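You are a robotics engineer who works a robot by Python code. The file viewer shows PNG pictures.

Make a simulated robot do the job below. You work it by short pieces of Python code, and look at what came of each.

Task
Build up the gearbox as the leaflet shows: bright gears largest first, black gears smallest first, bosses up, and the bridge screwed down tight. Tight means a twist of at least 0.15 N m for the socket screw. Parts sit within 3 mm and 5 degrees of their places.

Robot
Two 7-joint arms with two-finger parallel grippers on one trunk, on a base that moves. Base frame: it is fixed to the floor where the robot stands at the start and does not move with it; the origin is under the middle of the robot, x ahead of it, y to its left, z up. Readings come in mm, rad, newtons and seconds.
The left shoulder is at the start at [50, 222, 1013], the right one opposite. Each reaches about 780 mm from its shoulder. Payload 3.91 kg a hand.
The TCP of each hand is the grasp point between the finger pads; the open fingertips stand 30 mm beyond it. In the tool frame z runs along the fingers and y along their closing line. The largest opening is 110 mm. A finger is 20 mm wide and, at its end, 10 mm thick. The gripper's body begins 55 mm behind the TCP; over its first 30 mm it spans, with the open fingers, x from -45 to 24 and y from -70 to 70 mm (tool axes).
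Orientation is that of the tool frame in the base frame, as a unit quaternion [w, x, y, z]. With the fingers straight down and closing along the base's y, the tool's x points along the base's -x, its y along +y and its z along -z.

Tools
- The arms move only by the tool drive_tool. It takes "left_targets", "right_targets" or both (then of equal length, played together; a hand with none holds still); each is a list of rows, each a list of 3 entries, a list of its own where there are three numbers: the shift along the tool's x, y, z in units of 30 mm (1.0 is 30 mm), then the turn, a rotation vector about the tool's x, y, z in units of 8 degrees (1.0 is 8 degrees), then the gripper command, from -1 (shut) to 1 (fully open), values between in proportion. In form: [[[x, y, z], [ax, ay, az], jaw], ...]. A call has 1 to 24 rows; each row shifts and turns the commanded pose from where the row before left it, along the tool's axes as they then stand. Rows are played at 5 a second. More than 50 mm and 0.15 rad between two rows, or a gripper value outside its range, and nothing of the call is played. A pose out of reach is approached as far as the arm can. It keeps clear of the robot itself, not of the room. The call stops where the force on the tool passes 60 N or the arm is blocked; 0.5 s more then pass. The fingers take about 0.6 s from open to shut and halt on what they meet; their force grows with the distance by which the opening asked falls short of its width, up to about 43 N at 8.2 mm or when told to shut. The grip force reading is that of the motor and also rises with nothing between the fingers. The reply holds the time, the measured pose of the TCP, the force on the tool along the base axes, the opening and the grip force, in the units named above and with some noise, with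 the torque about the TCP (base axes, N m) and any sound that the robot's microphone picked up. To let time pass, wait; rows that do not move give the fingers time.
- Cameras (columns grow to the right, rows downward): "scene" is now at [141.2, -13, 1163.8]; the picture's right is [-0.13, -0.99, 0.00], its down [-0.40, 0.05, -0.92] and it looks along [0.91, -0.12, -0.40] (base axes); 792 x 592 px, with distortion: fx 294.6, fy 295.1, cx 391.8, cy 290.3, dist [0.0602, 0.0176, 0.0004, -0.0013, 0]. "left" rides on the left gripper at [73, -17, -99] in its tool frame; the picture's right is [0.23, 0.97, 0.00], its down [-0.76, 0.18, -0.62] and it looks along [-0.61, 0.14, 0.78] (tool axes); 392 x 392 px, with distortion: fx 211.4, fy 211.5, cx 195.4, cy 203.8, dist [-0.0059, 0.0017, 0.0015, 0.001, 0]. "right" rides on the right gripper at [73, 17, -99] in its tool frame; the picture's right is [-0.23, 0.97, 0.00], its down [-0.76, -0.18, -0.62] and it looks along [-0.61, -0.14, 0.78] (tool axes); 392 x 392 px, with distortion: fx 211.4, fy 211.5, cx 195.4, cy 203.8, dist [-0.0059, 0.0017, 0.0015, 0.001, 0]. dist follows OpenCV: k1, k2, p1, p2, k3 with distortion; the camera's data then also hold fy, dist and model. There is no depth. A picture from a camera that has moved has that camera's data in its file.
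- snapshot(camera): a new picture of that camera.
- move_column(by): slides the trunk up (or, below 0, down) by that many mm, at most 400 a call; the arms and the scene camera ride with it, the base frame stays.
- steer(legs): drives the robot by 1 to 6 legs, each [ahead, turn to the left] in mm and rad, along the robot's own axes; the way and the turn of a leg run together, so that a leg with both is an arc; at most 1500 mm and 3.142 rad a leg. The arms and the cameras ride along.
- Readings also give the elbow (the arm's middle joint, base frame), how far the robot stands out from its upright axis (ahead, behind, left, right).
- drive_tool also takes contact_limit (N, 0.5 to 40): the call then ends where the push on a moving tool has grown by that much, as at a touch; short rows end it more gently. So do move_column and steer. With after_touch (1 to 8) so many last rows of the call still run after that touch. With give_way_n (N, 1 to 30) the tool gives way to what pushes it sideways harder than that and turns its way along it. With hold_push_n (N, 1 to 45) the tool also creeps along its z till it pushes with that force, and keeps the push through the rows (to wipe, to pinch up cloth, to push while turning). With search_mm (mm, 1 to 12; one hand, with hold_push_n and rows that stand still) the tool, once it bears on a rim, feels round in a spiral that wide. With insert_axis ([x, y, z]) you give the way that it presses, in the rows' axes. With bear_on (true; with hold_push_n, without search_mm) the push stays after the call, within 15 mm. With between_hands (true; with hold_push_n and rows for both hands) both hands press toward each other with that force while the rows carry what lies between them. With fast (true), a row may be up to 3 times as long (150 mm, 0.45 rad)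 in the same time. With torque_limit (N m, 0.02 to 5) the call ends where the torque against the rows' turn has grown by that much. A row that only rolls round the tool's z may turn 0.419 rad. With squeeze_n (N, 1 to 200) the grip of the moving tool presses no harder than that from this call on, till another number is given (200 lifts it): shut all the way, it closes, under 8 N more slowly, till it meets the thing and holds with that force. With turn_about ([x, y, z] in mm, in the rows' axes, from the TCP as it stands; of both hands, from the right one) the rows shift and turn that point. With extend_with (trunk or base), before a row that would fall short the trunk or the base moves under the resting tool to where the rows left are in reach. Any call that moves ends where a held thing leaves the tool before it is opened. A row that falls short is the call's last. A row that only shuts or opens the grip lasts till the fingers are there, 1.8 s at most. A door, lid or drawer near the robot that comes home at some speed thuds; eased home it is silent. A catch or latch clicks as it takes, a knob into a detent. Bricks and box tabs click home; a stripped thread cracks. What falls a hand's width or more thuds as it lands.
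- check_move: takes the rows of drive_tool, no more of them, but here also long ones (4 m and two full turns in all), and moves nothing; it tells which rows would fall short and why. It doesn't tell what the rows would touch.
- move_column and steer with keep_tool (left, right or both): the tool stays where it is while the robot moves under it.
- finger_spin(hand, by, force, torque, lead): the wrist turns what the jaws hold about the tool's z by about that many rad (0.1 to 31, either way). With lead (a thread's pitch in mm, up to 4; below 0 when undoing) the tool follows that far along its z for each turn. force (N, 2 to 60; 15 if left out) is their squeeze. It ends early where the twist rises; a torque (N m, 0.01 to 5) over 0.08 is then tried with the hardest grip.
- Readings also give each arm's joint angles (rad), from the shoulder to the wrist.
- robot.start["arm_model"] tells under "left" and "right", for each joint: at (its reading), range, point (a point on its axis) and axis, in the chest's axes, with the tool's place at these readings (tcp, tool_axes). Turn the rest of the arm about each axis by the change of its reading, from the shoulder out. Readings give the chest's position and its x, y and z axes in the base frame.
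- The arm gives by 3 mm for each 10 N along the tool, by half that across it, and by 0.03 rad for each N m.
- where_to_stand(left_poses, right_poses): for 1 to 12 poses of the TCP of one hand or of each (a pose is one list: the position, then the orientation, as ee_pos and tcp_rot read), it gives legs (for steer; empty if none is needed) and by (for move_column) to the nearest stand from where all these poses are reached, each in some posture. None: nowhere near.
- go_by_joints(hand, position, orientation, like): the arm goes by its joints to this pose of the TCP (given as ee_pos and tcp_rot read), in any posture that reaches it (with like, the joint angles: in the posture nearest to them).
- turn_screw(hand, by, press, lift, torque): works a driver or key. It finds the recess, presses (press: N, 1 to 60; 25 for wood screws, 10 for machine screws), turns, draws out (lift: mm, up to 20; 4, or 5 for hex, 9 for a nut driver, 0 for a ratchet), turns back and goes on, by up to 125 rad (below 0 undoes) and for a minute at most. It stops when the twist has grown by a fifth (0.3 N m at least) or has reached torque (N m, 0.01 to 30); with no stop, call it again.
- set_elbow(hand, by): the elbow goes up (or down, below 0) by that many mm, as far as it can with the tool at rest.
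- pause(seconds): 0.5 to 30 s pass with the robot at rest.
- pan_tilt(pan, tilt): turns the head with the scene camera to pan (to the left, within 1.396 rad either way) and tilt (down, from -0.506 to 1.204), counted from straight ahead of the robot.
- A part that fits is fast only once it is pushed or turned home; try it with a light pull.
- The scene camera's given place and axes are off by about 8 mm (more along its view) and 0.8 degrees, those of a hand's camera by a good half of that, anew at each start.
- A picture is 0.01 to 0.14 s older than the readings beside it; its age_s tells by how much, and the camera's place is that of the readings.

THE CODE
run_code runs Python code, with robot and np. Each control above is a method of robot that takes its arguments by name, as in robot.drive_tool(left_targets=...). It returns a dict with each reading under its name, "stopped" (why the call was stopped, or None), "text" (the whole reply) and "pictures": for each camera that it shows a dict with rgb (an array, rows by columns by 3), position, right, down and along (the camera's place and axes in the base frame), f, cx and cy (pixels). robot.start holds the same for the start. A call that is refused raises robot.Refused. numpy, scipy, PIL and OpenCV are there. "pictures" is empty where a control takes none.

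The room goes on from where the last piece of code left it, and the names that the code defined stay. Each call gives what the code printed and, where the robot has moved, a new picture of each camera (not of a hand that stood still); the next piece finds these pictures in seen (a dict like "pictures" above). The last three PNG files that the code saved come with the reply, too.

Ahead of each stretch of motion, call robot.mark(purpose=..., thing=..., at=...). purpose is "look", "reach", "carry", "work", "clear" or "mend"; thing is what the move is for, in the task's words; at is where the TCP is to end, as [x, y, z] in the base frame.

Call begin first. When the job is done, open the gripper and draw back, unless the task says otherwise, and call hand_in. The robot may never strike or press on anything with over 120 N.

Request:
begin()

```text
The code runs in /workdir/runs/start0.
time_s: 0.0
left_ee_pos: [315.0, 129.7, 1125.0]
left_tcp_rot: [0.001, 0.0, 1.0, -0.001]
left_contact_force: [0.1, 0.4, -0.5]
left_torque: [0.02, 0.04, -0.03]
left_gripper_width: 110.0
left_grip_force: 0.1
left_joint angles: [2.262, 0.6, -1.367, 1.717, 2.29, -2.011, 1.347]
left_elbow: [243.9, 375.2, 1180.1]
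right_ee_pos: [295.5, -171.2, 1225.2]
right_tcp_rot: [0.0, 0.002, 1.0, 0.001]
right_contact_force: [-0.2, 0.7, -0.5]
right_torque: [-0.02, -0.01, 0.0]
right_gripper_width: 109.9
right_grip_force: 0.2
right_joint angles: [2.95, 0.487, -2.149, 1.398, -0.471, 2.011, -2.342]
right_elbow: [111.9, -350.5, 1278.2]
trunk travel left (down, up): [-255.0, 228.0]
robot x, y, heading: [3.2, 0.7, -0.001]
stands out: [361.0, 293.0, 439.0, 421.0]
chest position: [-0.5, 0.0, 1011.9]
chest axes: [[1.0, 0.0, 0.0], [0.0, 1.0, 0.0], [0.0, 0.0, 1.0]]
head pan, tilt: [-0.129, 0.414]
at 0 s; pictures: scene, right, left
```

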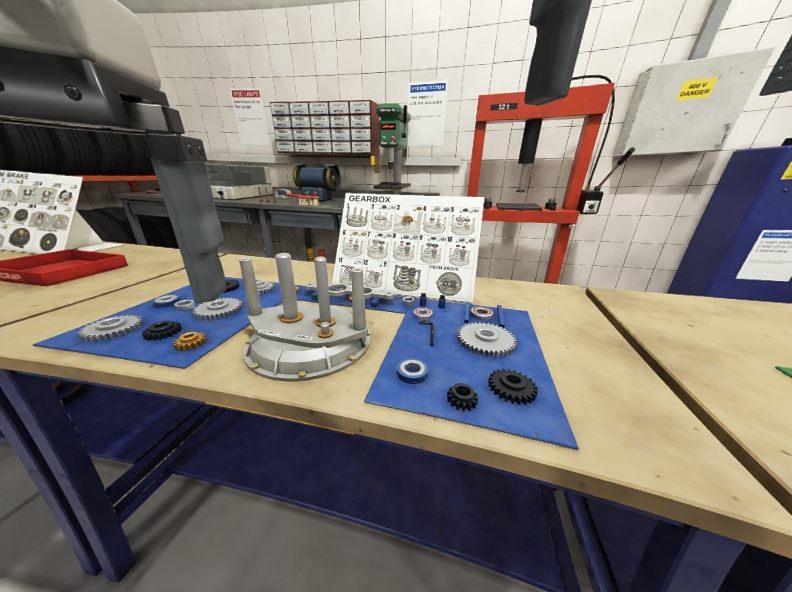

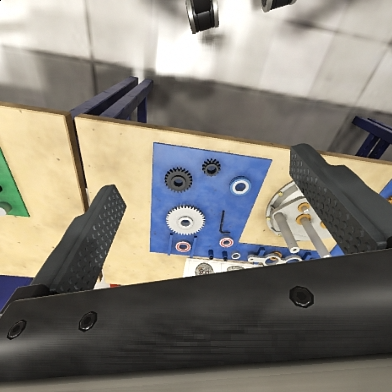

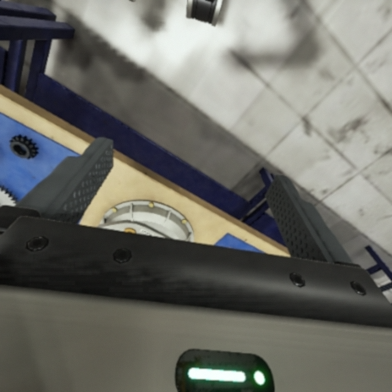

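```python
import numpy as np, cv2, json
from PIL import Image
S=robot.start
print({k:(v if k not in('pictures',) else None) for k,v in S.items()})
for c,p in S['pictures'].items():
    print(c,{k:v for k,v in p.items() if k!='rgb'})
def crop(p,x0,y0,x1,y1,s,name):
    im=p['rgb'] if isinstance(p,dict) else p
    im=Image.fromarray(np.asarray(im).astype(np.uint8)).crop((x0,y0,x1,y1))
    im=im.resize((int((x1-x0)*s),int((y1-y0)*s)),Image.BICUBIC)
    im.save(name)
p=S['pictures']['scene']
crop(p,325,185,495,310,7,'a.png')
crop(p,20,240,380,400,4,'b.png')
crop(p,280,270,600,460,4,'c.png')
```

```text
{'stopped': None, 'text': 'time_s: 0.0\nleft_ee_pos: [315.0, 129.7, 1125.0]\nleft_tcp_rot: [0.001, 0.0, 1.0, -0.001]\nleft_contact_force: [0.1, 0.4, -0.5]\nleft_torque: [0.02, 0.04, -0.03]\nleft_gripper_width: 110.0\nleft_grip_force: 0.1\nleft_joint angles: [2.262, 0.6, -1.367, 1.717, 2.29, -2.011, 1.347]\nleft_elbow: [243.9, 375.2, 1180.1]\nright_ee_pos: [295.5, -171.2, 1225.2]\nright_tcp_rot: [0.0, 0.002, 1.0, 0.001]\nright_contact_force: [-0.2, 0.7, -0.5]\nright_torque: [-0.02, -0.01, 0.0]\nright_gripper_width: 109.9\nright_grip_force: 0.2\nright_joint angles: [2.95, 0.487, -2.149, 1.398, -0.471, 2.011, -2.342]\nright_elbow: [111.9, -350.5, 1278.2]\ntrunk travel left (down, up): [-255.0, 228.0]\nrobot x, y, heading: [3.2, 0.7, -0.001]\nstands out: [361.0, 293.0, 439.0, 421.0]\nchest position: [-0.5, 0.0, 1011.9]\nchest axes: [[1.0, 0.0, 0.0], [0.0, 1.0, 0.0], [0.0, 0.0, 1.0]]\nhead pan, tilt: [-0.129, 0.414]', 'time_s': 0.0, 'left_ee_pos': [315.0, 129.7, 1125.0], 'left_tcp_rot': [0.001, 0.0, 1.0, -0.001], 'left_contact_force': [0.1, 0.4, -0.5], 'left_torque': [0.02, 0.04, -0.03], 'left_gripper_width': 110.0, 'left_grip_force': 0.1, 'left_joint angles': [2.262, 0.6, -1.367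, 1.717, 2.29, -2.011, 1.347], 'left_elbow': [243.9, 375.2, 1180.1], 'right_ee_pos': [295.5, -171.2, 1225.2], 'right_tcp_rot': [0.0, 0.002, 1.0, 0.001], 'right_contact_force': [-0.2, 0.7, -0.5], 'right_torque': [-0.02, -0.01, 0.0], 'right_gripper_width': 109.9, 'right_grip_force': 0.2, 'right_joint angles': [2.95, 0.487, -2.149, 1.398, -0.471, 2.011, -2.342], 'right_elbow': [111.9, -350.5, 1278.2], 'trunk travel left (down, up)': [-255.0, 228.0], 'robot x, y, heading': [3.2, 0.7, -0.001], 'stands out': [361.0, 293.0, 439.0, 421.0], 'chest position': [-0.5, 0.0, 1011.9], 'chest axes': [[1.0, 0.0, 0.0], [0.0, 1.0, 0.0], [0.0, 0.0, 1.0]], 'head pan, tilt': [-0.129, 0.414], 'pictures': None, 'arm_model': {'left': {'at': [2.26195, 0.60004, -1.36694, 1.7181, 2.28917, -2.0101, 1.34827], 'range': [[-1.15192, 2.96706], [-0.40143, 2.56563], [-2.56563, 2.56563], [0.03491, 2.51327], [-2.86234, 2.86234], [-2.00713, 2.00713], [-3.00197, 3.00197]], 'point': [[50.0, 157.8, 0.0], [50.0, 222.2, 0.0], [106.8, 272.7, 47.0], [245.2, 374.1, 166.7], [277.1, 301.6, 217.8], [316.4, 128.8, 301.2], [316.4, 128.8, 246.2]], 'axis': [[0.0, -1.0, 0.0], [-0.6374, 0.0, 0.7706], [-0.636, -0.5647, -0.526], [0.7122, -0.167, -0.6818], [-0.2006, 0.8824, -0.4257], [-0.9752, -0.2213, 0.0008], [0.0007, 0.0007, 1.0]], 'slides': [False, False, False, False, False, False, False], 'tcp': [316.3, 128.7, 111.2], 'tool_axes': [[-1.0, -0.0006, 0.0007], [-0.0006, 1.0, -0.0007], [-0.0007, -0.0007, -1.0]]}, 'right': {'at': [2.94926, 0.48695, -2.14885, 1.39766, -0.47054, 2.00992, -2.34153], 'range': [[-1.15192, 2.96706], [-0.40143, 2.56563], [-2.56563, 2.56563], [0.03491, 2.51327], [-2.86234, 2.86234], [-2.00713, 2.00713], [-3.00197, 3.00197]], 'point': [[50.0, -157.8, 0.0], [50.0, -222.2, 0.0], [65.1, -264.0, 77.4], [112.5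, -346.7, 263.8], [171.9, -298.7, 319.1], [295.5, -171.7, 402.4], [295.5, -171.7, 347.4]], 'axis': [[0.0, -1.0, 0.0], [0.9815, 0.0, -0.1912], [0.169, -0.468, 0.8674], [-0.7732, 0.4829, 0.4111], [0.6313, 0.6484, 0.4255], [-0.7168, 0.6972, 0.001], [-0.0004, 0.0009, -1.0]], 'slides': [False, False, False, False, False, False, False], 'tcp': [295.5, -171.6, 212.4], 'tool_axes': [[-1.0, 0.0009, 0.0004], [0.0009, 1.0, 0.0009], [-0.0004, 0.0009, -1.0]]}}}
scene {'position': array([ 141.2,  -13. , 1163.8]), 'right': array([-0.1282, -0.9918,  0.    ]), 'down': array([-0.399 ,  0.0516, -0.9155]), 'along': array([ 0.908 , -0.1173, -0.4023]), 'f': 294.6, 'cx': 391.8, 'cy': 290.3, 'fy': 295.1, 'dist': array([ 0.0602,  0.0176,  0.0004, -0.0013,  0.    ]), 'model': 'radial', 'age_s': 0.022}
right {'position': array([ 224.2, -154. , 1324.5]), 'right': array([ 2.279e-01,  9.737e-01, -8.000e-04]), 'down': array([ 0.7628, -0.178 ,  0.6216]), 'along': array([ 0.6051, -0.1422, -0.7833]), 'f': 211.4, 'cx': 195.4, 'cy': 203.8, 'fy': 211.5, 'dist': array([-0.0059,  0.0017,  0.0015,  0.001 ,  0.    ]), 'model': 'radial', 'age_s': 0.016}
left {'position': array([ 242.2,  111.1, 1222. ]), 'right': array([-2.259e-01,  9.741e-01, -3.000e-04]), 'down': array([0.7619, 0.1768, 0.6231]), 'along': array([ 0.607 ,  0.1405, -0.7822]), 'f': 211.4, 'cx': 195.4, 'cy': 203.8, 'fy': 211.5, 'dist': array([-0.0059,  0.0017,  0.0015,  0.001 ,  0.    ]), 'model': 'radial', 'age_s': 0.029}
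at 0 s; pictures: a.png, b.png, c.png
```

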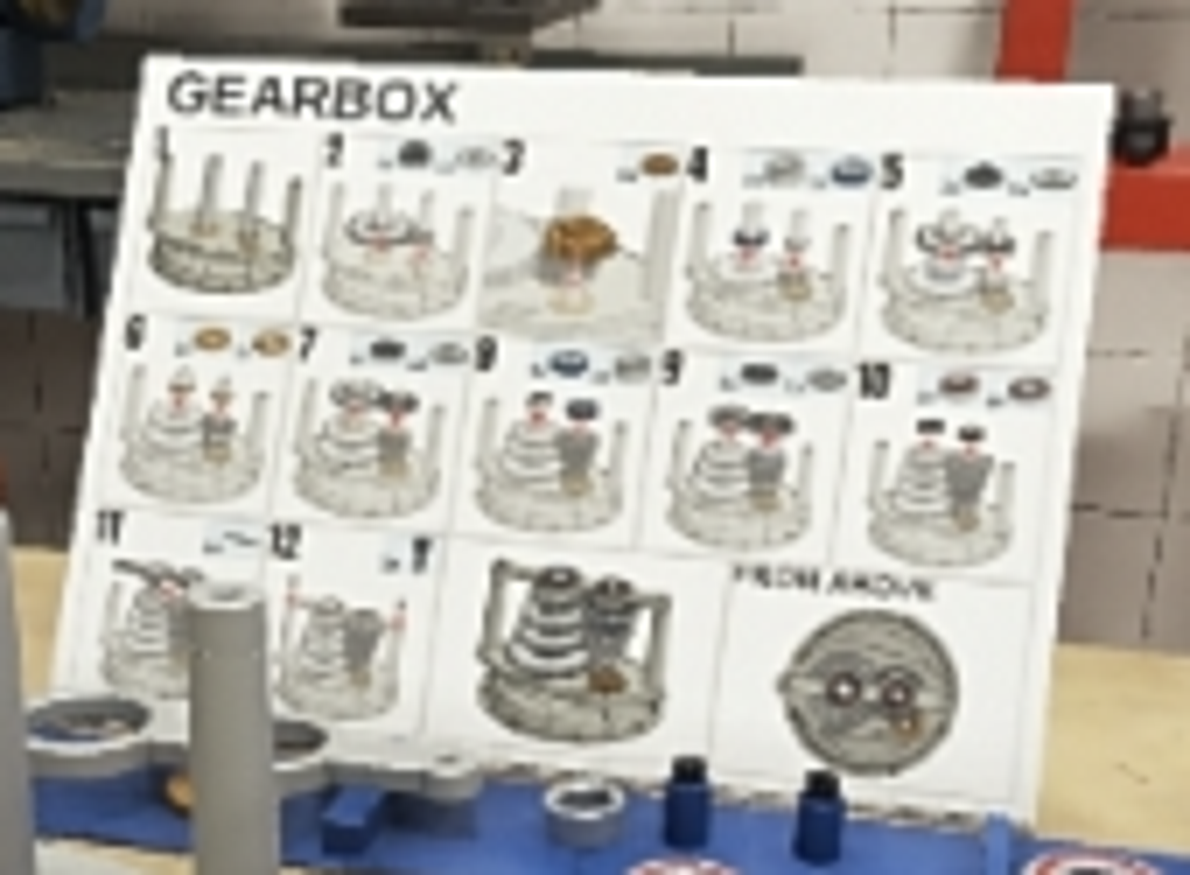

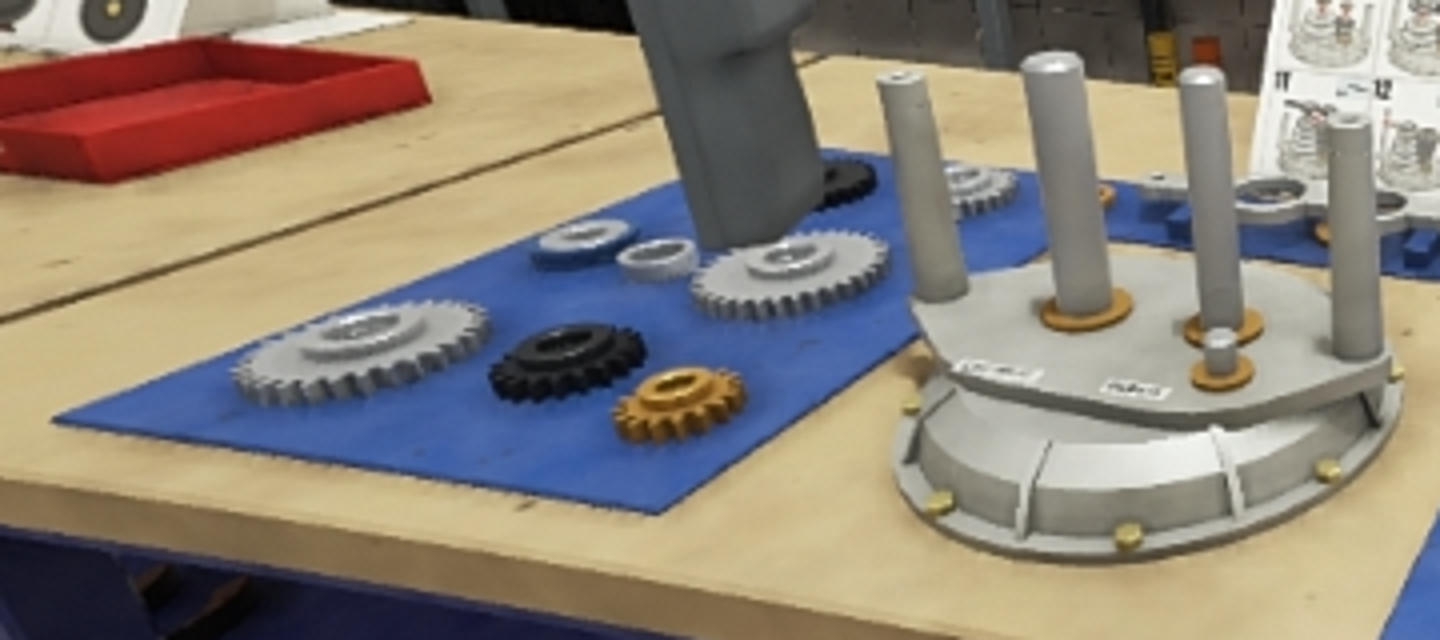

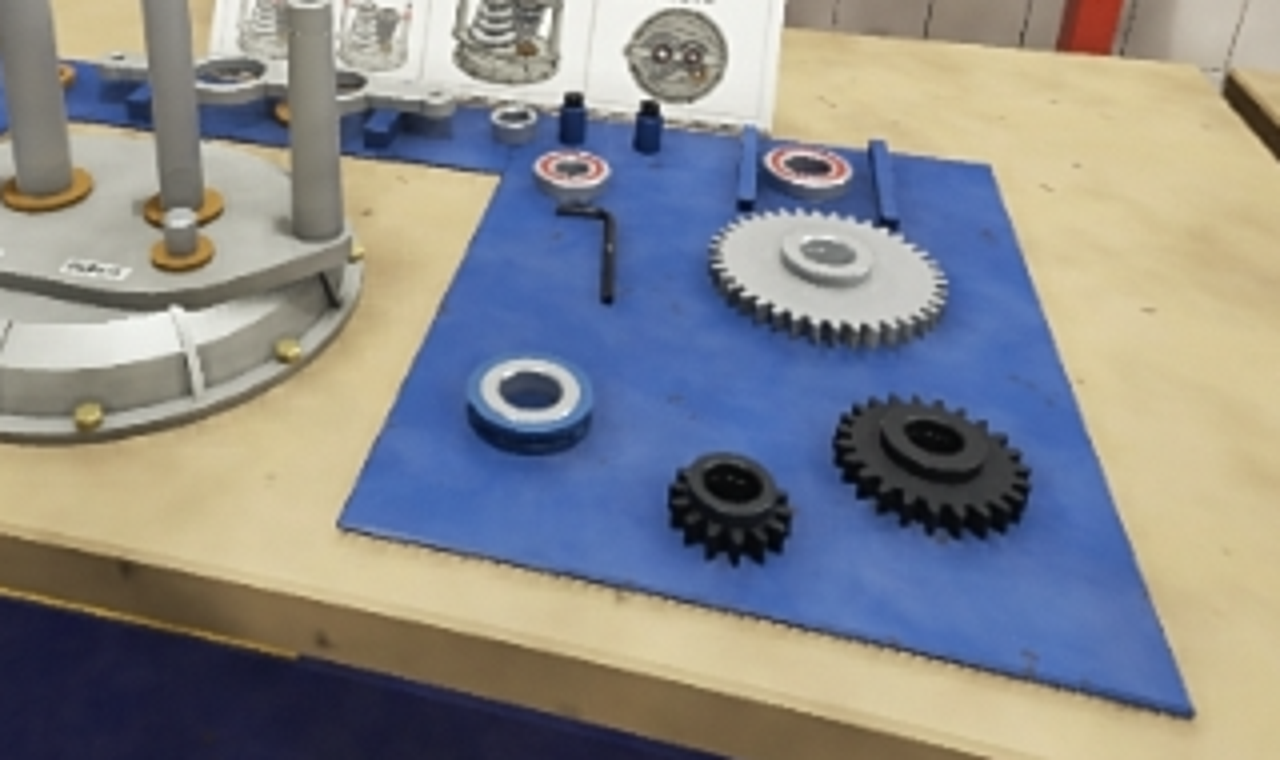

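```python
from scipy.spatial.transform import Rotation as Rot
from scipy.optimize import least_squares
def Kd(p):
    return np.array([[p['f'],0,p['cx']],[0,p.get('fy',p['f']),p['cy']],[0,0,1.]]),np.array(p['dist'],float)
def camR(p):
    M=np.array([p['right'],p['down'],p['along']],float).T
    U,_,Vt=np.linalg.svd(M); return U@Vt
def ray(p,u,v):
    K,d=Kd(p)
    n=cv2.undistortPointsIter(np.array([[[u,v]]],float),K,d,None,None,(3,50,1e-9))[0,0]
    r=camR(p)@np.array([n[0],n[1],1.]); return r/np.linalg.norm(r)
def proj(p,X):
    X=np.atleast_2d(np.array(X,float)); K,d=Kd(p)
    Xc=(X-p['position'])@camR(p)
    uv,_=cv2.projectPoints(Xc,np.zeros(3),np.zeros(3),K,d)
    return uv[:,0,:]
def onz(p,u,v,z):
    r=ray(p,u,v); o=np.array(p['position'],float); return o+r*(z-o[2])/r[2]
def tri(obs):
    A=np.zeros((3,3));b=np.zeros(3)
    for p,u,v in obs:
        r=ray(p,u,v);M=np.eye(3)-np.outer(r,r);A+=M;b+=M@p['position']
    X=np.linalg.solve(A,b)
    return X,[np.round(proj(p,X)[0]-[u,v],1) for p,u,v in obs]
P0=S['pictures']
crop(P0['right'],140,130,340,290,6,'a.png')
crop(P0['left'],0,110,300,280,4,'b.png')
for n,a,b in [('bigbright',(486.5,332.5),(185.5,221.5)),('blk big',(513.5,378.5),(178.5,181)),('blk small',(462.5,390),(211,168.5)),('collar',(412.5,367.5),(240.5,186.5)),('bear1',(423,312),(226.5,242)),('bear2',(482,311.5),(183,246.5)),('matcorner',(578,448.5),(153,142.5))]:
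    print(n,tri([(P0['scene'],*a),(P0['right'],*b)]))
```

```text
bigbright (array([ 689.34873374, -299.31796228,  805.44392101]), [array([-0.9, -0.6]), array([-0.6, -0.4])])
blk big (array([ 525.49321347, -275.03364701,  815.19686927]), [array([-0.6, -0.4]), array([-0.3, -0.2])])
blk small (array([ 507.31203098, -177.70145089,  815.75362424]), [array([-0.3, -0.2]), array([-0.2, -0.1])])
collar (array([ 587.93533633, -107.2506323 ,  806.92775066]), [array([-1.6, -1.2]), array([-1.1, -0.7])])
bear1 (array([ 833.95961712, -182.98292469,  792.06018595]), [array([-1.7, -1.3]), array([-1.3, -0.9])])
bear2 (array([ 834.66463958, -351.11655351,  781.4398638 ]), [array([-1.6, -1. ]), array([-1.1, -0.7])])
matcorner (array([ 413.68271124, -314.61743635,  783.71248969]), [array([0., 0.]), array([0., 0.])])
at 0 s; pictures: a.png, b.png
```

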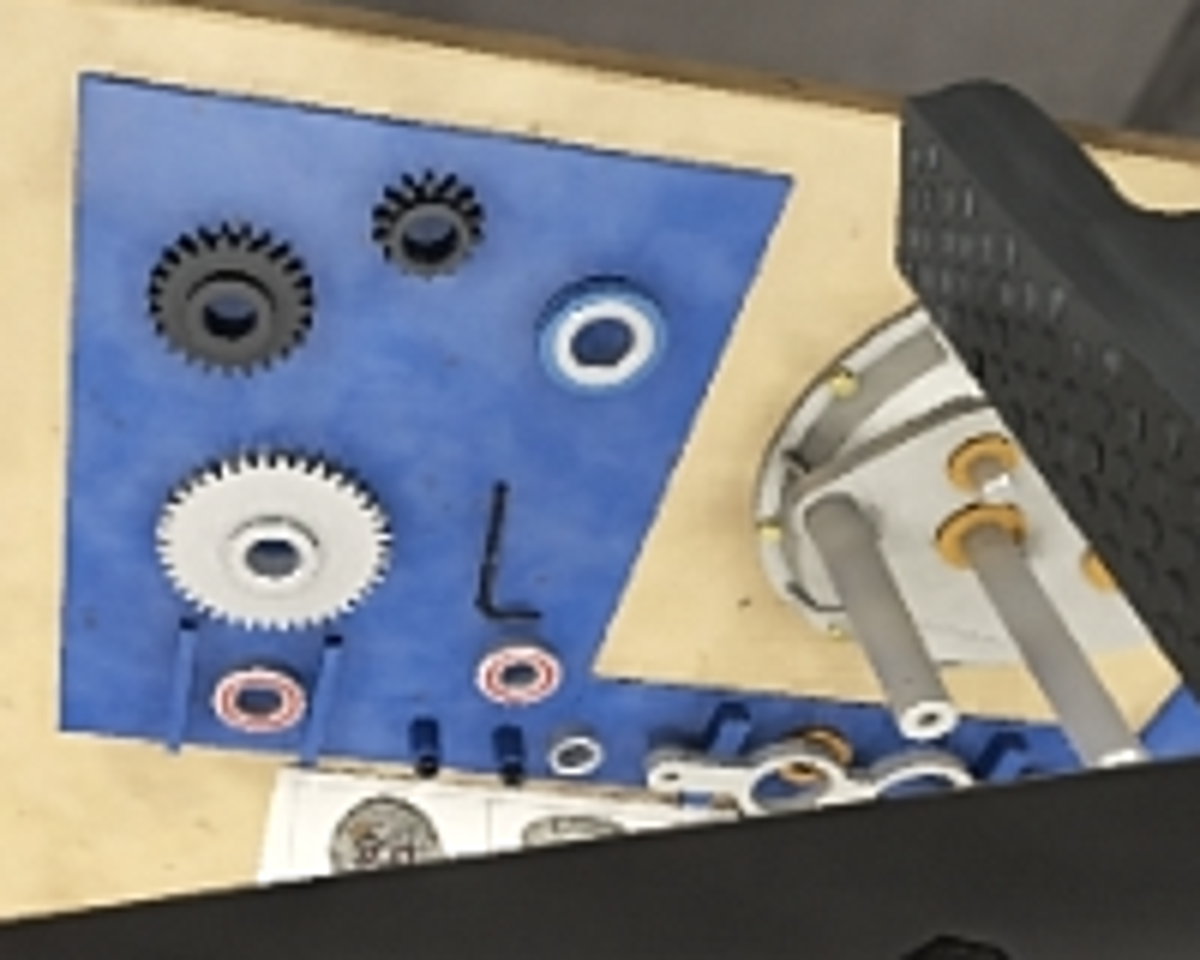

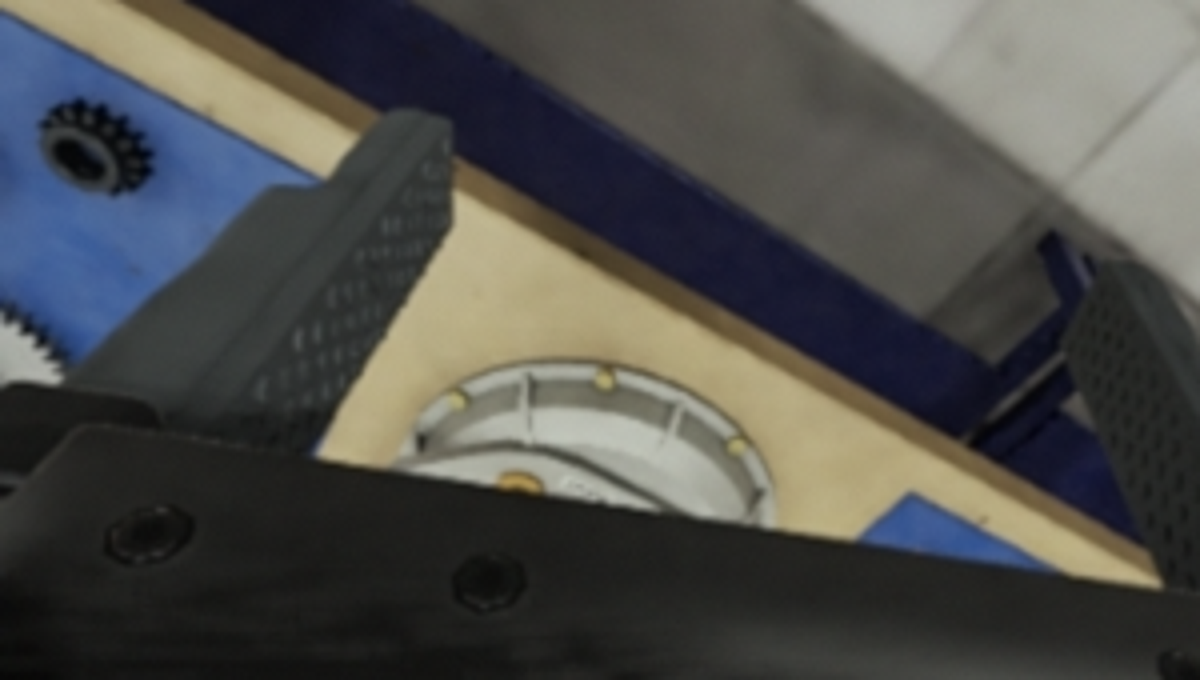

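```python
sc=P0['scene']
pts={'matR fl':(365,402,788),'matR fr':(578,448.5,788),'matR br':(527,311,788),'matR bl':(405,313.5,788),'matL fl':(33,344.5,788),'matL fr':(185,367.5,788),
'edge1':(0,358,786),'edge2':(355,422,786),'edge3':(792,558,786),
'brightA':(486.5,332.5,810),'blk big':(513.5,378.5,810),'blk small':(462.5,390,810),'collarR':(412.5,367.5,806),'bear1':(423,312,798),'bear2':(482,311.5,798),
'brightL1':(111,322,810),'brightL2':(217.5,304.5,810),'blkL':(161,326.5,810),'brass':(189.5,336,810),'collarL':(166,299,806),'spacerL':(184.5,303,804),'blkLback':(228,283,810),'brightback':(261,284,810),
'spacerB':(408.5,298.5,804),'screw1':(423,294,830),'screw2':(442,295.5,830),'bridgeL':(309,285,820),'bridgeR':(389,294,820),'keyend':(432,344,792),'keybend':(431.5,323,792),'keytip':(419,322,792),
'washer1':(295,288.5,792),'washer2':(354,298,792),'leafletBR':(472,302,786),'base front':(301,379,786),'base left':(243,354,790),'base right':(371,338,790)}
for k,(u,v,z) in pts.items(): print(k,onz(sc,u,v,z).round(0))
R_=P0['right']
def c2(x,y,x0,y0,s): return (x0+(x+.5)/s-.5,y0+(y+.5)/s-.5)
print('postR top',tri([(sc,*c2(1350,118,20,240,4)),(R_,*c2(928,717,140,130,6))]))
print('pin top',tri([(sc,*c2(1220,335,20,240,4)),(R_,*c2(998,484,140,130,6))]))
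print('in top',tri([(sc,*c2(1202,73,20,240,4)),(R_,*c2(1122,760,140,130,6))]))
print('screw2',tri([(sc,*c2(649,103,280,270,4)),(R_,*c2(428,772,140,130,6))]))
print('mat fl',tri([(sc,*c2(338,526,280,270,4)),(R_,*c2(793,178,140,130,6))]))
print('mat bl',tri([(sc,*c2(500,175,280,270,4)),(R_,*c2(592,675,140,130,6))]))
print('mat br',tri([(sc,*c2(989,165,280,270,4)),(R_,*c2(60,730,140,130,6))]))
print('mat fr',tri([(sc,*c2(1194,716,280,270,4)),(R_,*c2(80,73,140,130,6))]))
```

```text
matR fl [529. -17. 788.]
matR fr [ 411. -311.  788.]
matR br [ 805. -468.  788.]
matR bl [ 831. -138.  788.]
matL fl [808. 654. 788.]
matL fr [672. 323. 788.]
edge1 [769. 670. 786.]
edge2 [492.  -0. 786.]
edge3 [ 296. -431.  786.]
brightA [ 680. -297.  810.]
blk big [ 530. -279.  810.]
blk small [ 513. -181.  810.]
collarR [ 585. -110.  806.]
bear1 [ 815. -183.  798.]
bear2 [ 799. -338.  798.]
brightL1 [844. 542. 810.]
brightL2 [907. 351. 810.]
blkL [806. 426. 810.]
brass [753. 347. 810.]
collarL [970. 501. 806.]
spacerL [941. 444. 804.]
blkLback [1061.  379.  810.]
brightback [1040.  279.  810.]
spacerB [ 890. -158.  804.]
screw1 [ 859. -192.  830.]
screw2 [ 843. -241.  830.]
bridgeL [988. 129. 820.]
bridgeR [ 892. -102.  820.]
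keyend [ 676. -172.  792.]
keybend [ 766. -194.  792.]
keytip [ 775. -164.  792.]
washer1 [1034.  180.  792.]
washer2 [939.  -3. 792.]
leafletBR [ 880. -344.  786.]
base front [606.  99. 786.]
base left [698. 228. 790.]
base right [721. -40. 790.]
postR top (array([690.21650592, -11.41351398, 973.38508995]), [array([-2.3, -1.8]), array([-2.2, -1.1])])
pin top (array([663.90963581,  56.20482614, 871.13496302]), [array([-1.6, -1.1]), array([-1.4, -0.6])])
in top (array([709.98648223,  58.97486051, 992.93911772]), [array([-2.4, -1.9]), array([-2.6, -1.2])])
screw2 (array([ 897.44795229, -253.79067113,  807.51600624]), [array([-1.3, -0.9]), array([-1. , -0.7])])
mat fl (array([526.34679113, -13.76690242, 795.69330862]), [array([-1.4, -1.1]), array([-1. , -0.5])])
mat bl (array([ 868.56110954, -139.297071  ,  772.03771124]), [array([-1.5, -1.1]), array([-1.2, -0.7])])
mat br (array([ 857.81637237, -500.20925243,  760.49663735]), [array([-1. , -0.6]), array([-0.6, -0.4])])
mat fr (array([ 411.3471722 , -313.11144846,  786.01801348]), [array([0.5, 0.3]), array([0.2, 0.2])])
at 0 s; pictures: none, as the robot has not moved
```

```python
L_=P0['left']
print('wheel R', onz(R_,203,20,50), onz(R_,278,5,50), 'wheel L', onz(L_,203,15,50))
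n=np.array([0.919,-0.395,0]);t=np.array([0.395,0.919,0])
for k,(u,v,z) in {'leg foot':(117,581,0),'leg foot2':(93,575,0),'shelf l150':(176,470,150),'shelf r150':(560,580,150),'shelf l250':(176,470,250),'shelf r250':(560,580,250)}.items():
    X=onz(sc,u,v,z);print(k,X.round(0),round(X@n),round(X@t))
for k,(u,v,z) in pts.items():
    X=onz(sc,u,v,z);print(k,round(X@n-452),round(X@t-370))
crop(sc,0,330,792,592,1.8,'a.png')
crop(R_,0,0,392,200,3.5,'b.png')
crop(L_,0,0,392,260,3.5,'c.png')
print([m for m in dir(robot) if not m.startswith('_')])
```

```text
wheel R [ 171.71154812 -107.83781916   50.        ] [197.87421683 225.11223871  50.        ] wheel L [166.82851028 124.96771764  50.        ]
leg foot [785. 710.   0.] 441 963
leg foot2 [815. 787.   0.] 438 1045
shelf l150 [981. 638. 150.] 649 974
shelf r150 [ 537. -502.  150.] 692 -249
shelf l250 [898. 574. 250.] 598 882
shelf r250 [ 498. -454.  250.] 637 -221
matR fl 41 -177
matR fr 48 -494
matR br 472 -482
matR bl 366 -168
matL fl 32 550
matL fr 38 192
edge1 -10 549
edge2 0 -176
edge3 -10 -649
brightA 290 -374
blk big 146 -417
blk small 91 -334
collarR 129 -240
bear1 369 -216
bear2 415 -365
brightL1 110 462
brightL2 243 311
blkL 120 340
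brass 103 247
collarL 241 473
spacerL 237 410
blkLback 373 397
brightback 393 297
spacerB 428 -164
screw1 413 -207
screw2 417 -258
bridgeL 406 138
bridgeR 408 -111
keyend 237 -261
keybend 329 -246
keytip 325 -215
washer1 427 203
washer2 412 -2
leafletBR 493 -339
base front 65 -40
base left 99 115
base right 226 -122
['Refused', 'start']
at 0 s; pictures: a.png, b.png, c.png
```

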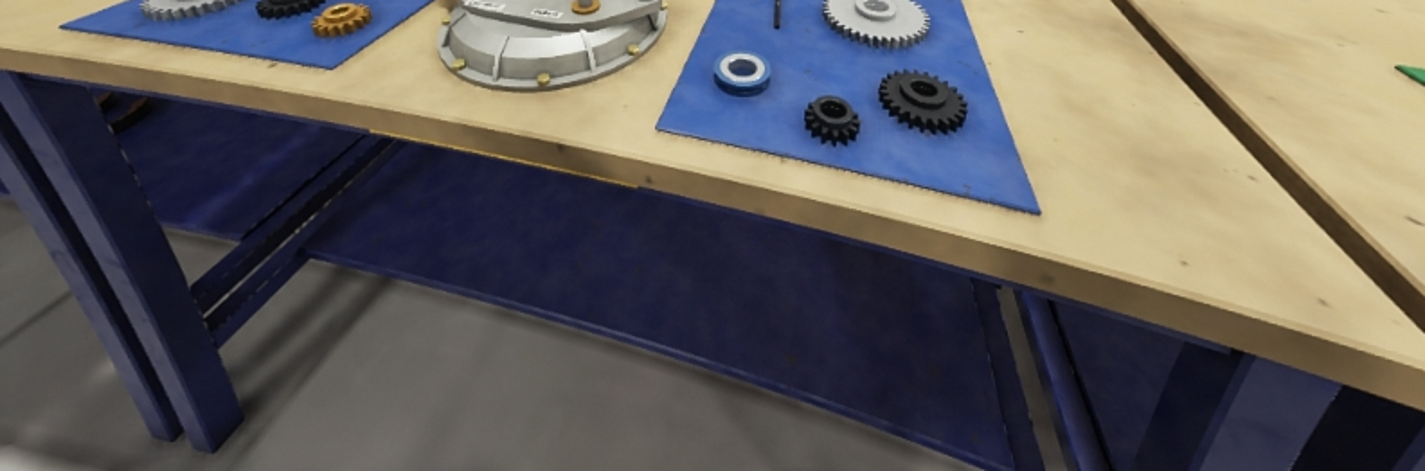

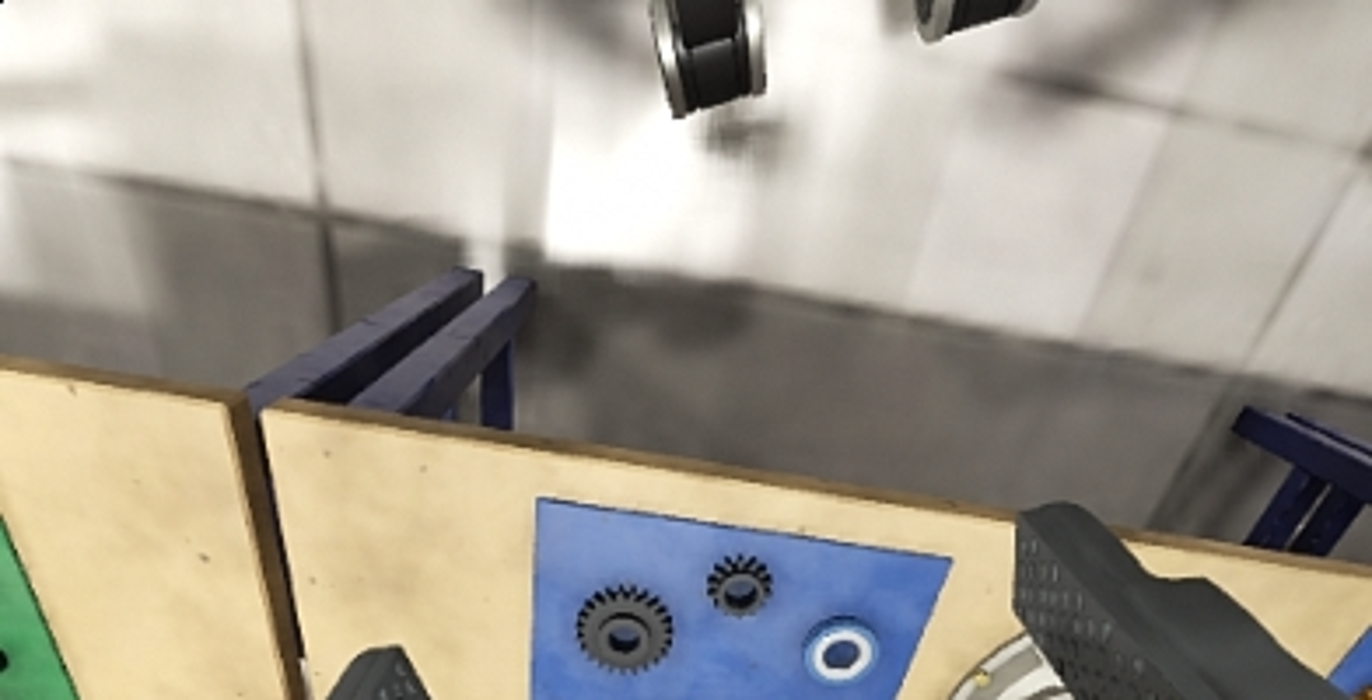

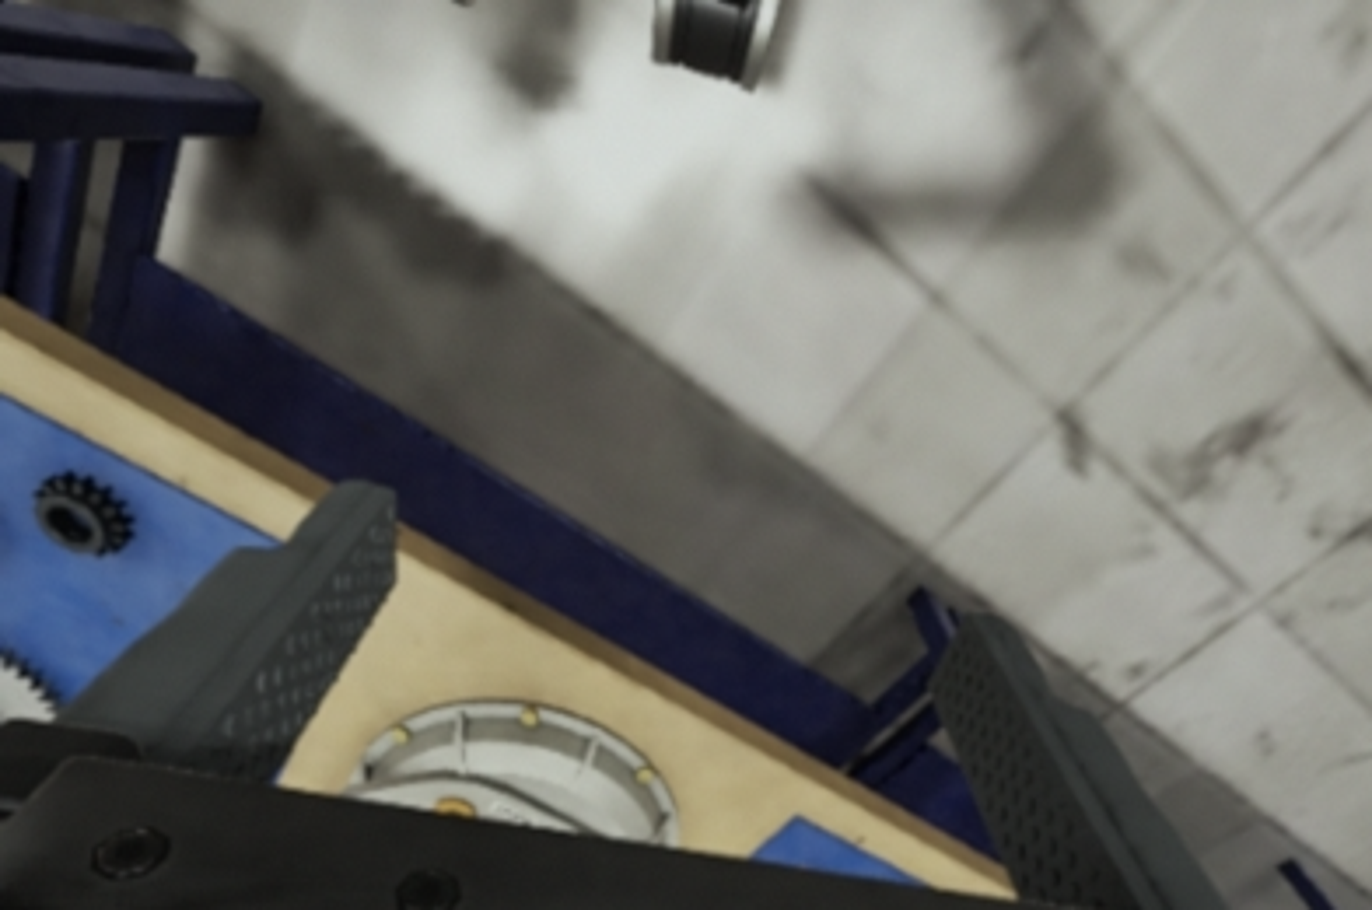

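```python
def show(r,keys=None):
    print(r['text'])
robot.mark(purpose='look',thing='gearbox parts on the bench',at=[315,130,1125])
r=robot.pan_tilt(pan=0.0,tilt=0.95)
print(r['text']); print(r['pictures'].keys())
```

```text
time_s: 1.4
left_ee_pos: [315.0, 129.7, 1125.0]
left_tcp_rot: [0.001, 0.0, 1.0, -0.001]
left_contact_force: [-1.1, 0.1, 0.2]
left_torque: [0.01, -0.02, 0.0]
left_gripper_width: 110.0
left_grip_force: 0.0
left_joint angles: [2.262, 0.6, -1.367, 1.717, 2.29, -2.011, 1.347]
left_elbow: [243.9, 375.2, 1180.1]
right_ee_pos: [295.5, -171.1, 1225.2]
right_tcp_rot: [0.0, 0.002, 1.0, 0.0]
right_contact_force: [-0.6, -0.1, 0.5]
right_torque: [0.01, 0.0, -0.01]
right_gripper_width: 109.9
right_grip_force: 0.0
right_joint angles: [2.95, 0.487, -2.149, 1.398, -0.471, 2.011, -2.342]
right_elbow: [111.9, -350.5, 1278.2]
trunk travel left (down, up): [-255.0, 228.0]
robot x, y, heading: [3.2, 0.7, -0.001]
stands out: [361.0, 293.0, 439.0, 421.0]
chest position: [-0.5, 0.0, 1011.9]
chest axes: [[1.0, 0.0, 0.0], [0.0, 1.0, 0.0], [0.0, 0.0, 1.0]]
head pan, tilt: [-0.002, 0.949]
dict_keys([])
at 1 s; pictures: scene
```

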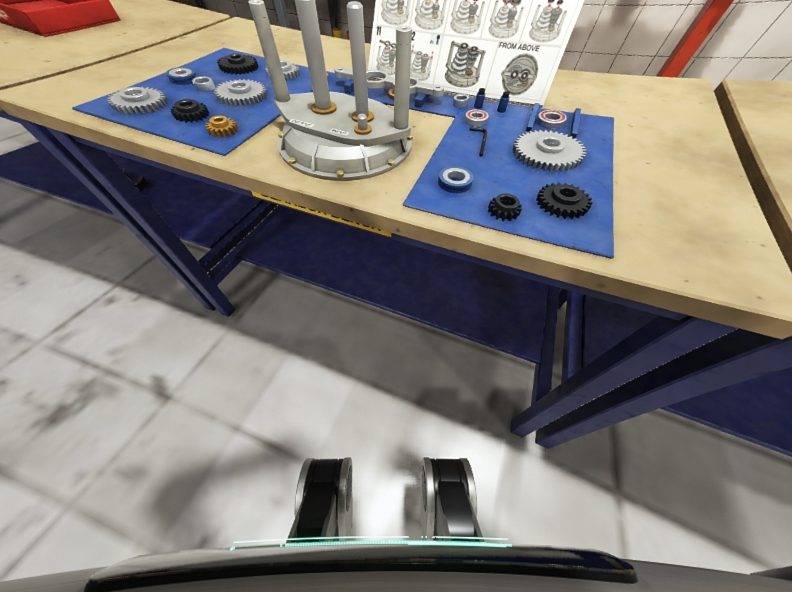

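```python
sc1=seen['scene']
print({k:v for k,v in sc1.items() if k!='rgb'})
print('right knee',tri([(sc1,448,460),(R_,205,31)]))
print('left knee',tri([(sc1,325,460),(R_,278,8),(L_,201,22)]))
print('leg R foot',tri([(sc1,517,433),(R_,149,80)]))
print('leg L foot',tri([(sc1,229,315),(sc,117,581),(R_,355,118)]))
print('shelf R corner',tri([(sc1,535,363),(L_,42,74)]))
print('shelf L corner',tri([(sc1,240,258),(L_,231,190)]))
for k,(u,v,z) in {'e1':(0,110,786),'e2':(390,221,786),'e3':(790,322,786),'e3b':(790,338,756)}.items():
    X=onz(sc1,u,v,z);print(k,X.round(0),round(X@n),round(X@t))
for k,(u,v,z) in {'sh1':(240,258,250),'sh2':(535,363,250),'sh1b':(240,258,150),'sh2b':(535,363,150),'lf':(229,315,0),'rf':(517,433,0)}.items():
    X=onz(sc1,u,v,z);print(k,X.round(0),round(X@n),round(X@t))
crop(sc1,60,0,360,180,5,'a.png')
crop(sc1,320,0,620,260,4.5,'b.png')
```

```text
{'position': array([ 1.1870e+02, -1.0000e-01,  1.1141e+03]), 'right': array([-0.0012, -1.    ,  0.    ]), 'down': array([-0.8134,  0.001 , -0.5817]), 'along': array([ 5.817e-01, -7.000e-04, -8.134e-01]), 'f': 294.6, 'cx': 391.8, 'cy': 290.3, 'fy': 295.1, 'dist': array([ 0.0602,  0.0176,  0.0004, -0.0013,  0.    ]), 'model': 'radial', 'age_s': 0.042}
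right knee (array([ 208.58574665, -121.6677912 ,  349.80768498]), [array([-2.1, -3.5]), array([-1.4, -1.9])])
left knee (array([205.23518345, 126.51567375, 397.38886988]), [array([ 6.3, -4.3]), array([ 1.5, -3.4]), array([2.5, 0.6])])
leg R foot (array([ 355.69209148, -483.09981004, -159.39567457]), [array([-1.2, -1.6]), array([-0.8, -0.8])])
leg L foot (array([ 928.91088785,  858.22349823, -247.33786935]), [array([-1.2,  0.9]), array([ 3.7, -3.4]), array([ 0.3, -0.3])])
shelf R corner (array([ 500.36124217, -478.25022543,  188.07216757]), [array([ 3.6, -2.5]), array([ 3.3, -1.2])])
shelf L corner (array([635.22560194, 359.21163687, 562.7112967 ]), [array([ 7.6, -7.4]), array([ 5.4, -4.3])])
e1 [782. 754. 786.] 421 1002
e2 [493.   2. 786.] 452 197
e3 [ 309. -456.  786.] 464 -297
e3b [ 304. -481.  756.] 469 -322
sh1 [890. 581. 250.] 588 885
sh2 [ 467. -433.  250.] 600 -214
sh1b [979. 648. 150.] 644 982
sh2b [ 507. -484.  150.] 657 -244
lf [786. 699.   0.] 446 953
rf [ 321. -425.    0.] 463 -264
at 1 s; pictures: a.png, b.png
```

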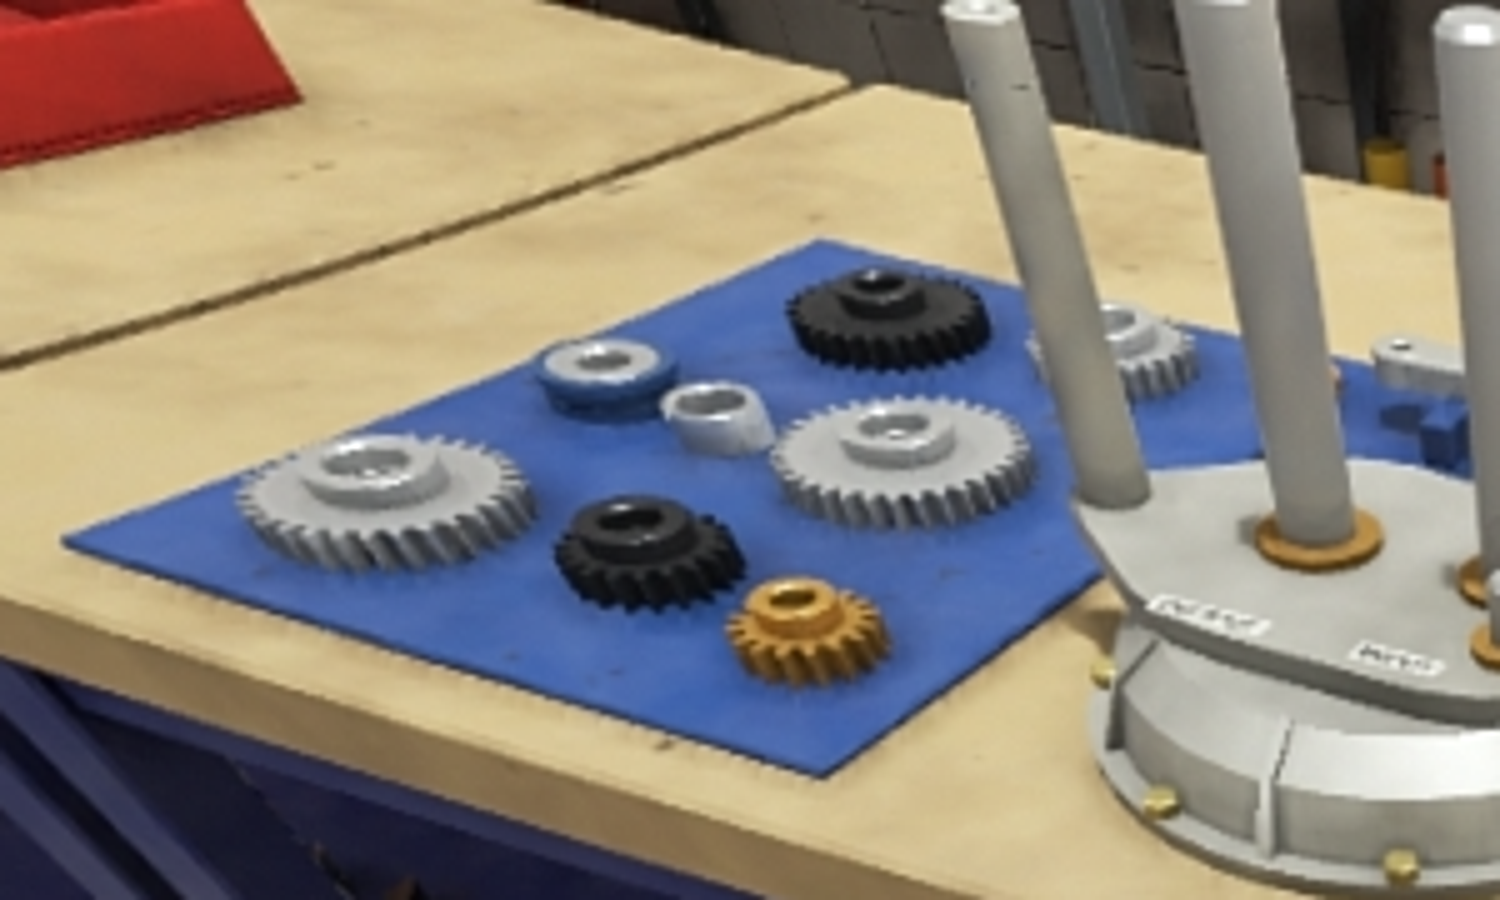

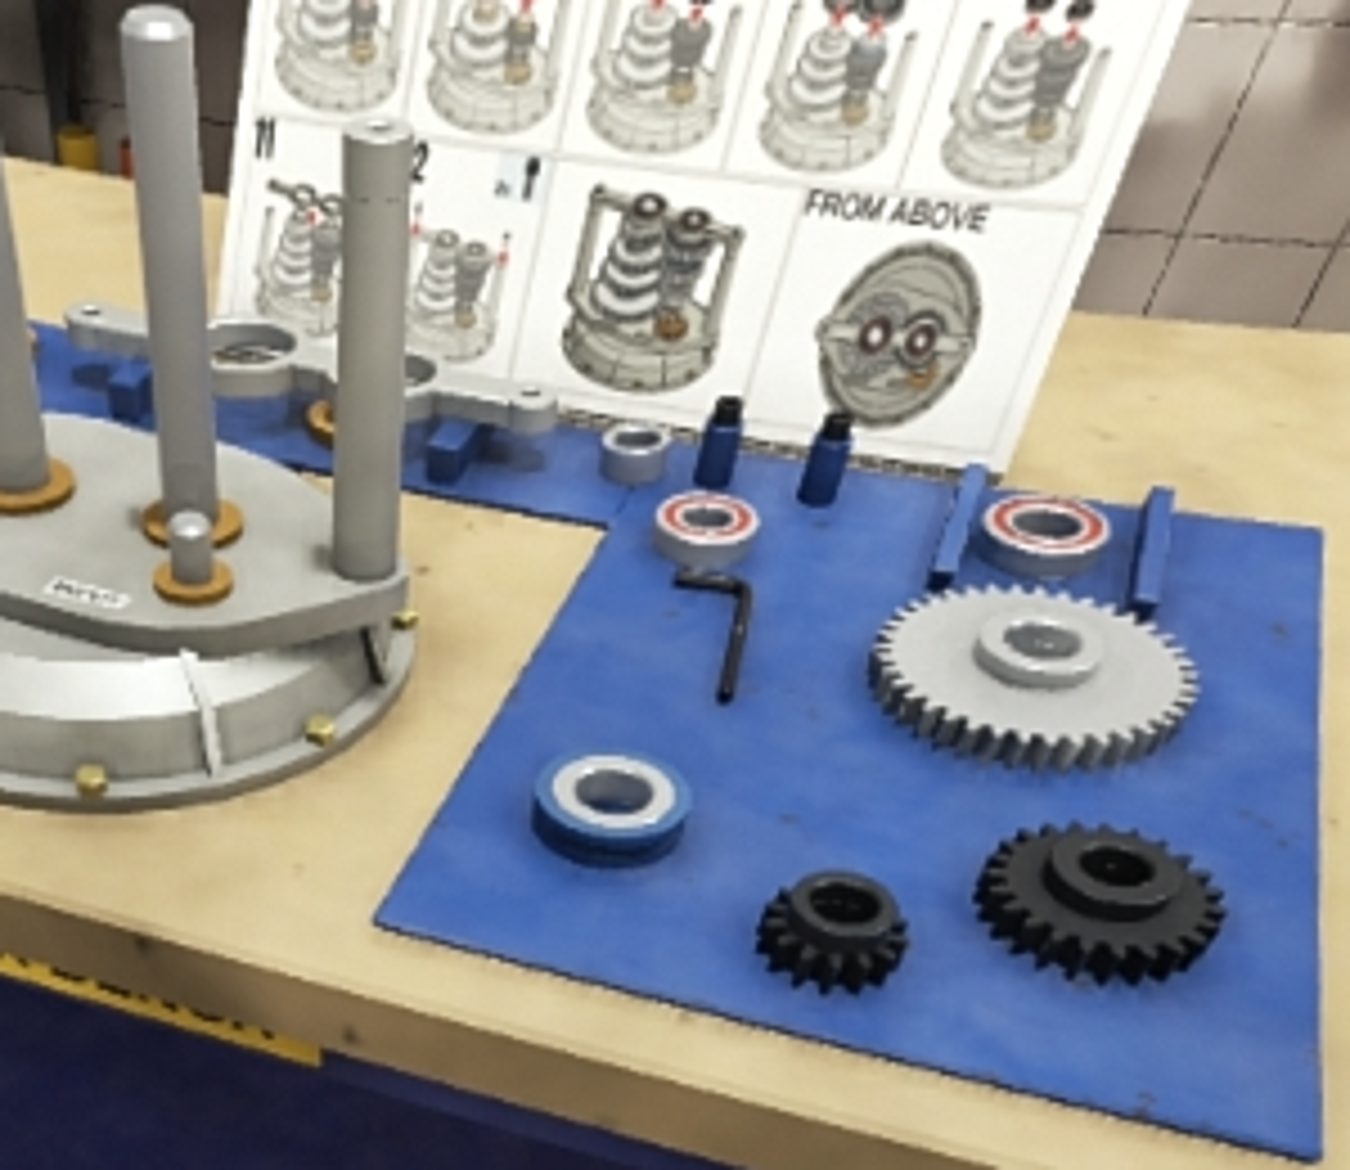

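```python
AM=S['arm_model']
def fk(h,q,full=False):
    m=AM[h];Rm=np.eye(3);T=np.zeros(3);pp=[];ax=[]
    for i in range(7):
        a=np.array(m['axis'][i],float);a/=np.linalg.norm(a);p=np.array(m['point'][i],float)
        pp.append(Rm@p+T);ax.append(Rm@a)
        Ri=Rot.from_rotvec(a*(q[i]-m['at'][i])).as_matrix()
        T=Rm@(p-Ri@p)+T;Rm=Rm@Ri
    pos=Rm@np.array(m['tcp'])+T;Rt=Rm@np.array(m['tool_axes']).T
    return (pos,Rt,pp,ax) if full else (pos,Rt)
def toolR(yaw,tilt=0):
    # yaw: heading of the hand (camera on the near side), tilt>0: fingers point forward
    R0=np.diag([-1.,1,-1])
    return Rot.from_euler('z',yaw).as_matrix()@Rot.from_euler('y',-tilt).as_matrix()@R0
def ik(h,pos,Rt,q0,w=0.02):
    m=AM[h];lo,hi=np.array(m['range']).T
    def f(q):
        p,R=fk(h,q);return np.r_[p-pos,200*Rot.from_matrix(R@Rt.T).as_rotvec(),w*(q-q0)]
    s=least_squares(f,np.clip(q0,lo+.031,hi-.031),bounds=(lo+.03,hi-.03))
    return s.x,np.linalg.norm(s.fun[:6])
for h in AM:
    pos,Rt,pp,ax=fk(h,AM[h]['at'],True)
    print(h,np.linalg.norm(pp[3]-pp[1]),np.linalg.norm(pp[5]-pp[3]),np.linalg.norm(pos-pp[5]))
    print([round(np.linalg.norm(fk(h,[*AM[h]['at'][:3],e,*AM[h]['at'][4:]],True)[2][5]-pp[1])) for e in (0.035,.2,.4,.6,.8,2.5)])
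    print([np.round(x) for x in fk(h,np.zeros(7),True)[2]],fk(h,np.zeros(7)))
# bench frame
hd=-0.39
n=np.array([np.cos(hd),np.sin(hd),0]);t=np.array([-np.sin(hd),np.cos(hd),0])
print('edge',onz(sc1,390,221,786)@n,onz(sc,355,422,786)@n)
for nm,a,b in [('postL',c2(902,78,20,240,4),c2(982,8,60,0,5)),('postR',c2(1350,118,20,240,4),c2(378,128,320,0,4.5)),('in',c2(1202,73,20,240,4),c2(158,16,320,0,4.5))]:
    for z in (975,1000):
        X=onz(sc,*a,z);Y=onz(sc1,*b,z);print(nm,z,round(X@n),round(X@t),round(Y@n),round(Y@t))
for nm,a in [('postL',c2(940,292,20,240,4)),('out',c2(1085,305,20,240,4)),('in',c2(1224,323,20,240,4)),('pin',c2(1222,370,20,240,4)),('postR',c2(1358,348,20,240,4))]:
    for z in (835,850):
        X=onz(sc,*a,z);print(nm,z,round(X@n),round(X@t))
```

```text
left 298.2709171206606 288.67244413002084 190.00005263157166
[586, 587, 582, 571, 555, 223]
[array([ 50., 158.,   0.]), array([ 50., 222.,   0.]), array([ 50., 222., -89.]), array([  70.,  222., -298.]), array([  50.,  222., -390.]), array([  50.,  222., -586.]), array([  50.,  222., -641.])] (array([  50.00457391,  222.31706227, -775.57996591]), array([[-1.00000041e+00,  1.64404279e-04, -1.52821819e-06],
       [ 1.63914275e-04,  1.00000041e+00,  4.46244869e-06],
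       [ 1.10894974e-06,  4.04219730e-06, -1.00000049e+00]]))
right 298.32354918779043 288.65889904868686 190.0000263157876
[586, 587, 582, 571, 555, 223]
[array([  50., -158.,    0.]), array([  50., -222.,    0.]), array([  50., -222.,  -89.]), array([  70., -222., -298.]), array([  50., -222., -390.]), array([  50., -222., -586.]), array([  50., -222., -641.])] (array([  50.03045112, -222.3450649 , -775.62287527]), array([[-1.00000047e+00,  1.55512959e-04, -1.13543625e-04],
       [ 1.55875009e-04,  1.00000080e+00, -1.89868158e-05],
       [ 1.12730664e-04, -1.86444796e-05, -1.00000048e+00]]))
edge 454.88254419758886 455.3571972506889
postL 975 626 484 628 482
postL 1000 561 426 534 403
postR 975 630 242 624 238
postR 1000 565 216 532 203
in 975 676 343 695 348
in 1000 604 303 590 293
postL 835 651 511
postL 850 627 490
out 835 657 422
out 850 634 404
in 835 658 335
in 850 634 322
pin 835 613 314
pin 850 591 301
postR 835 652 253
postR 850 628 243
at 1 s; pictures: none, as the robot has not moved
```

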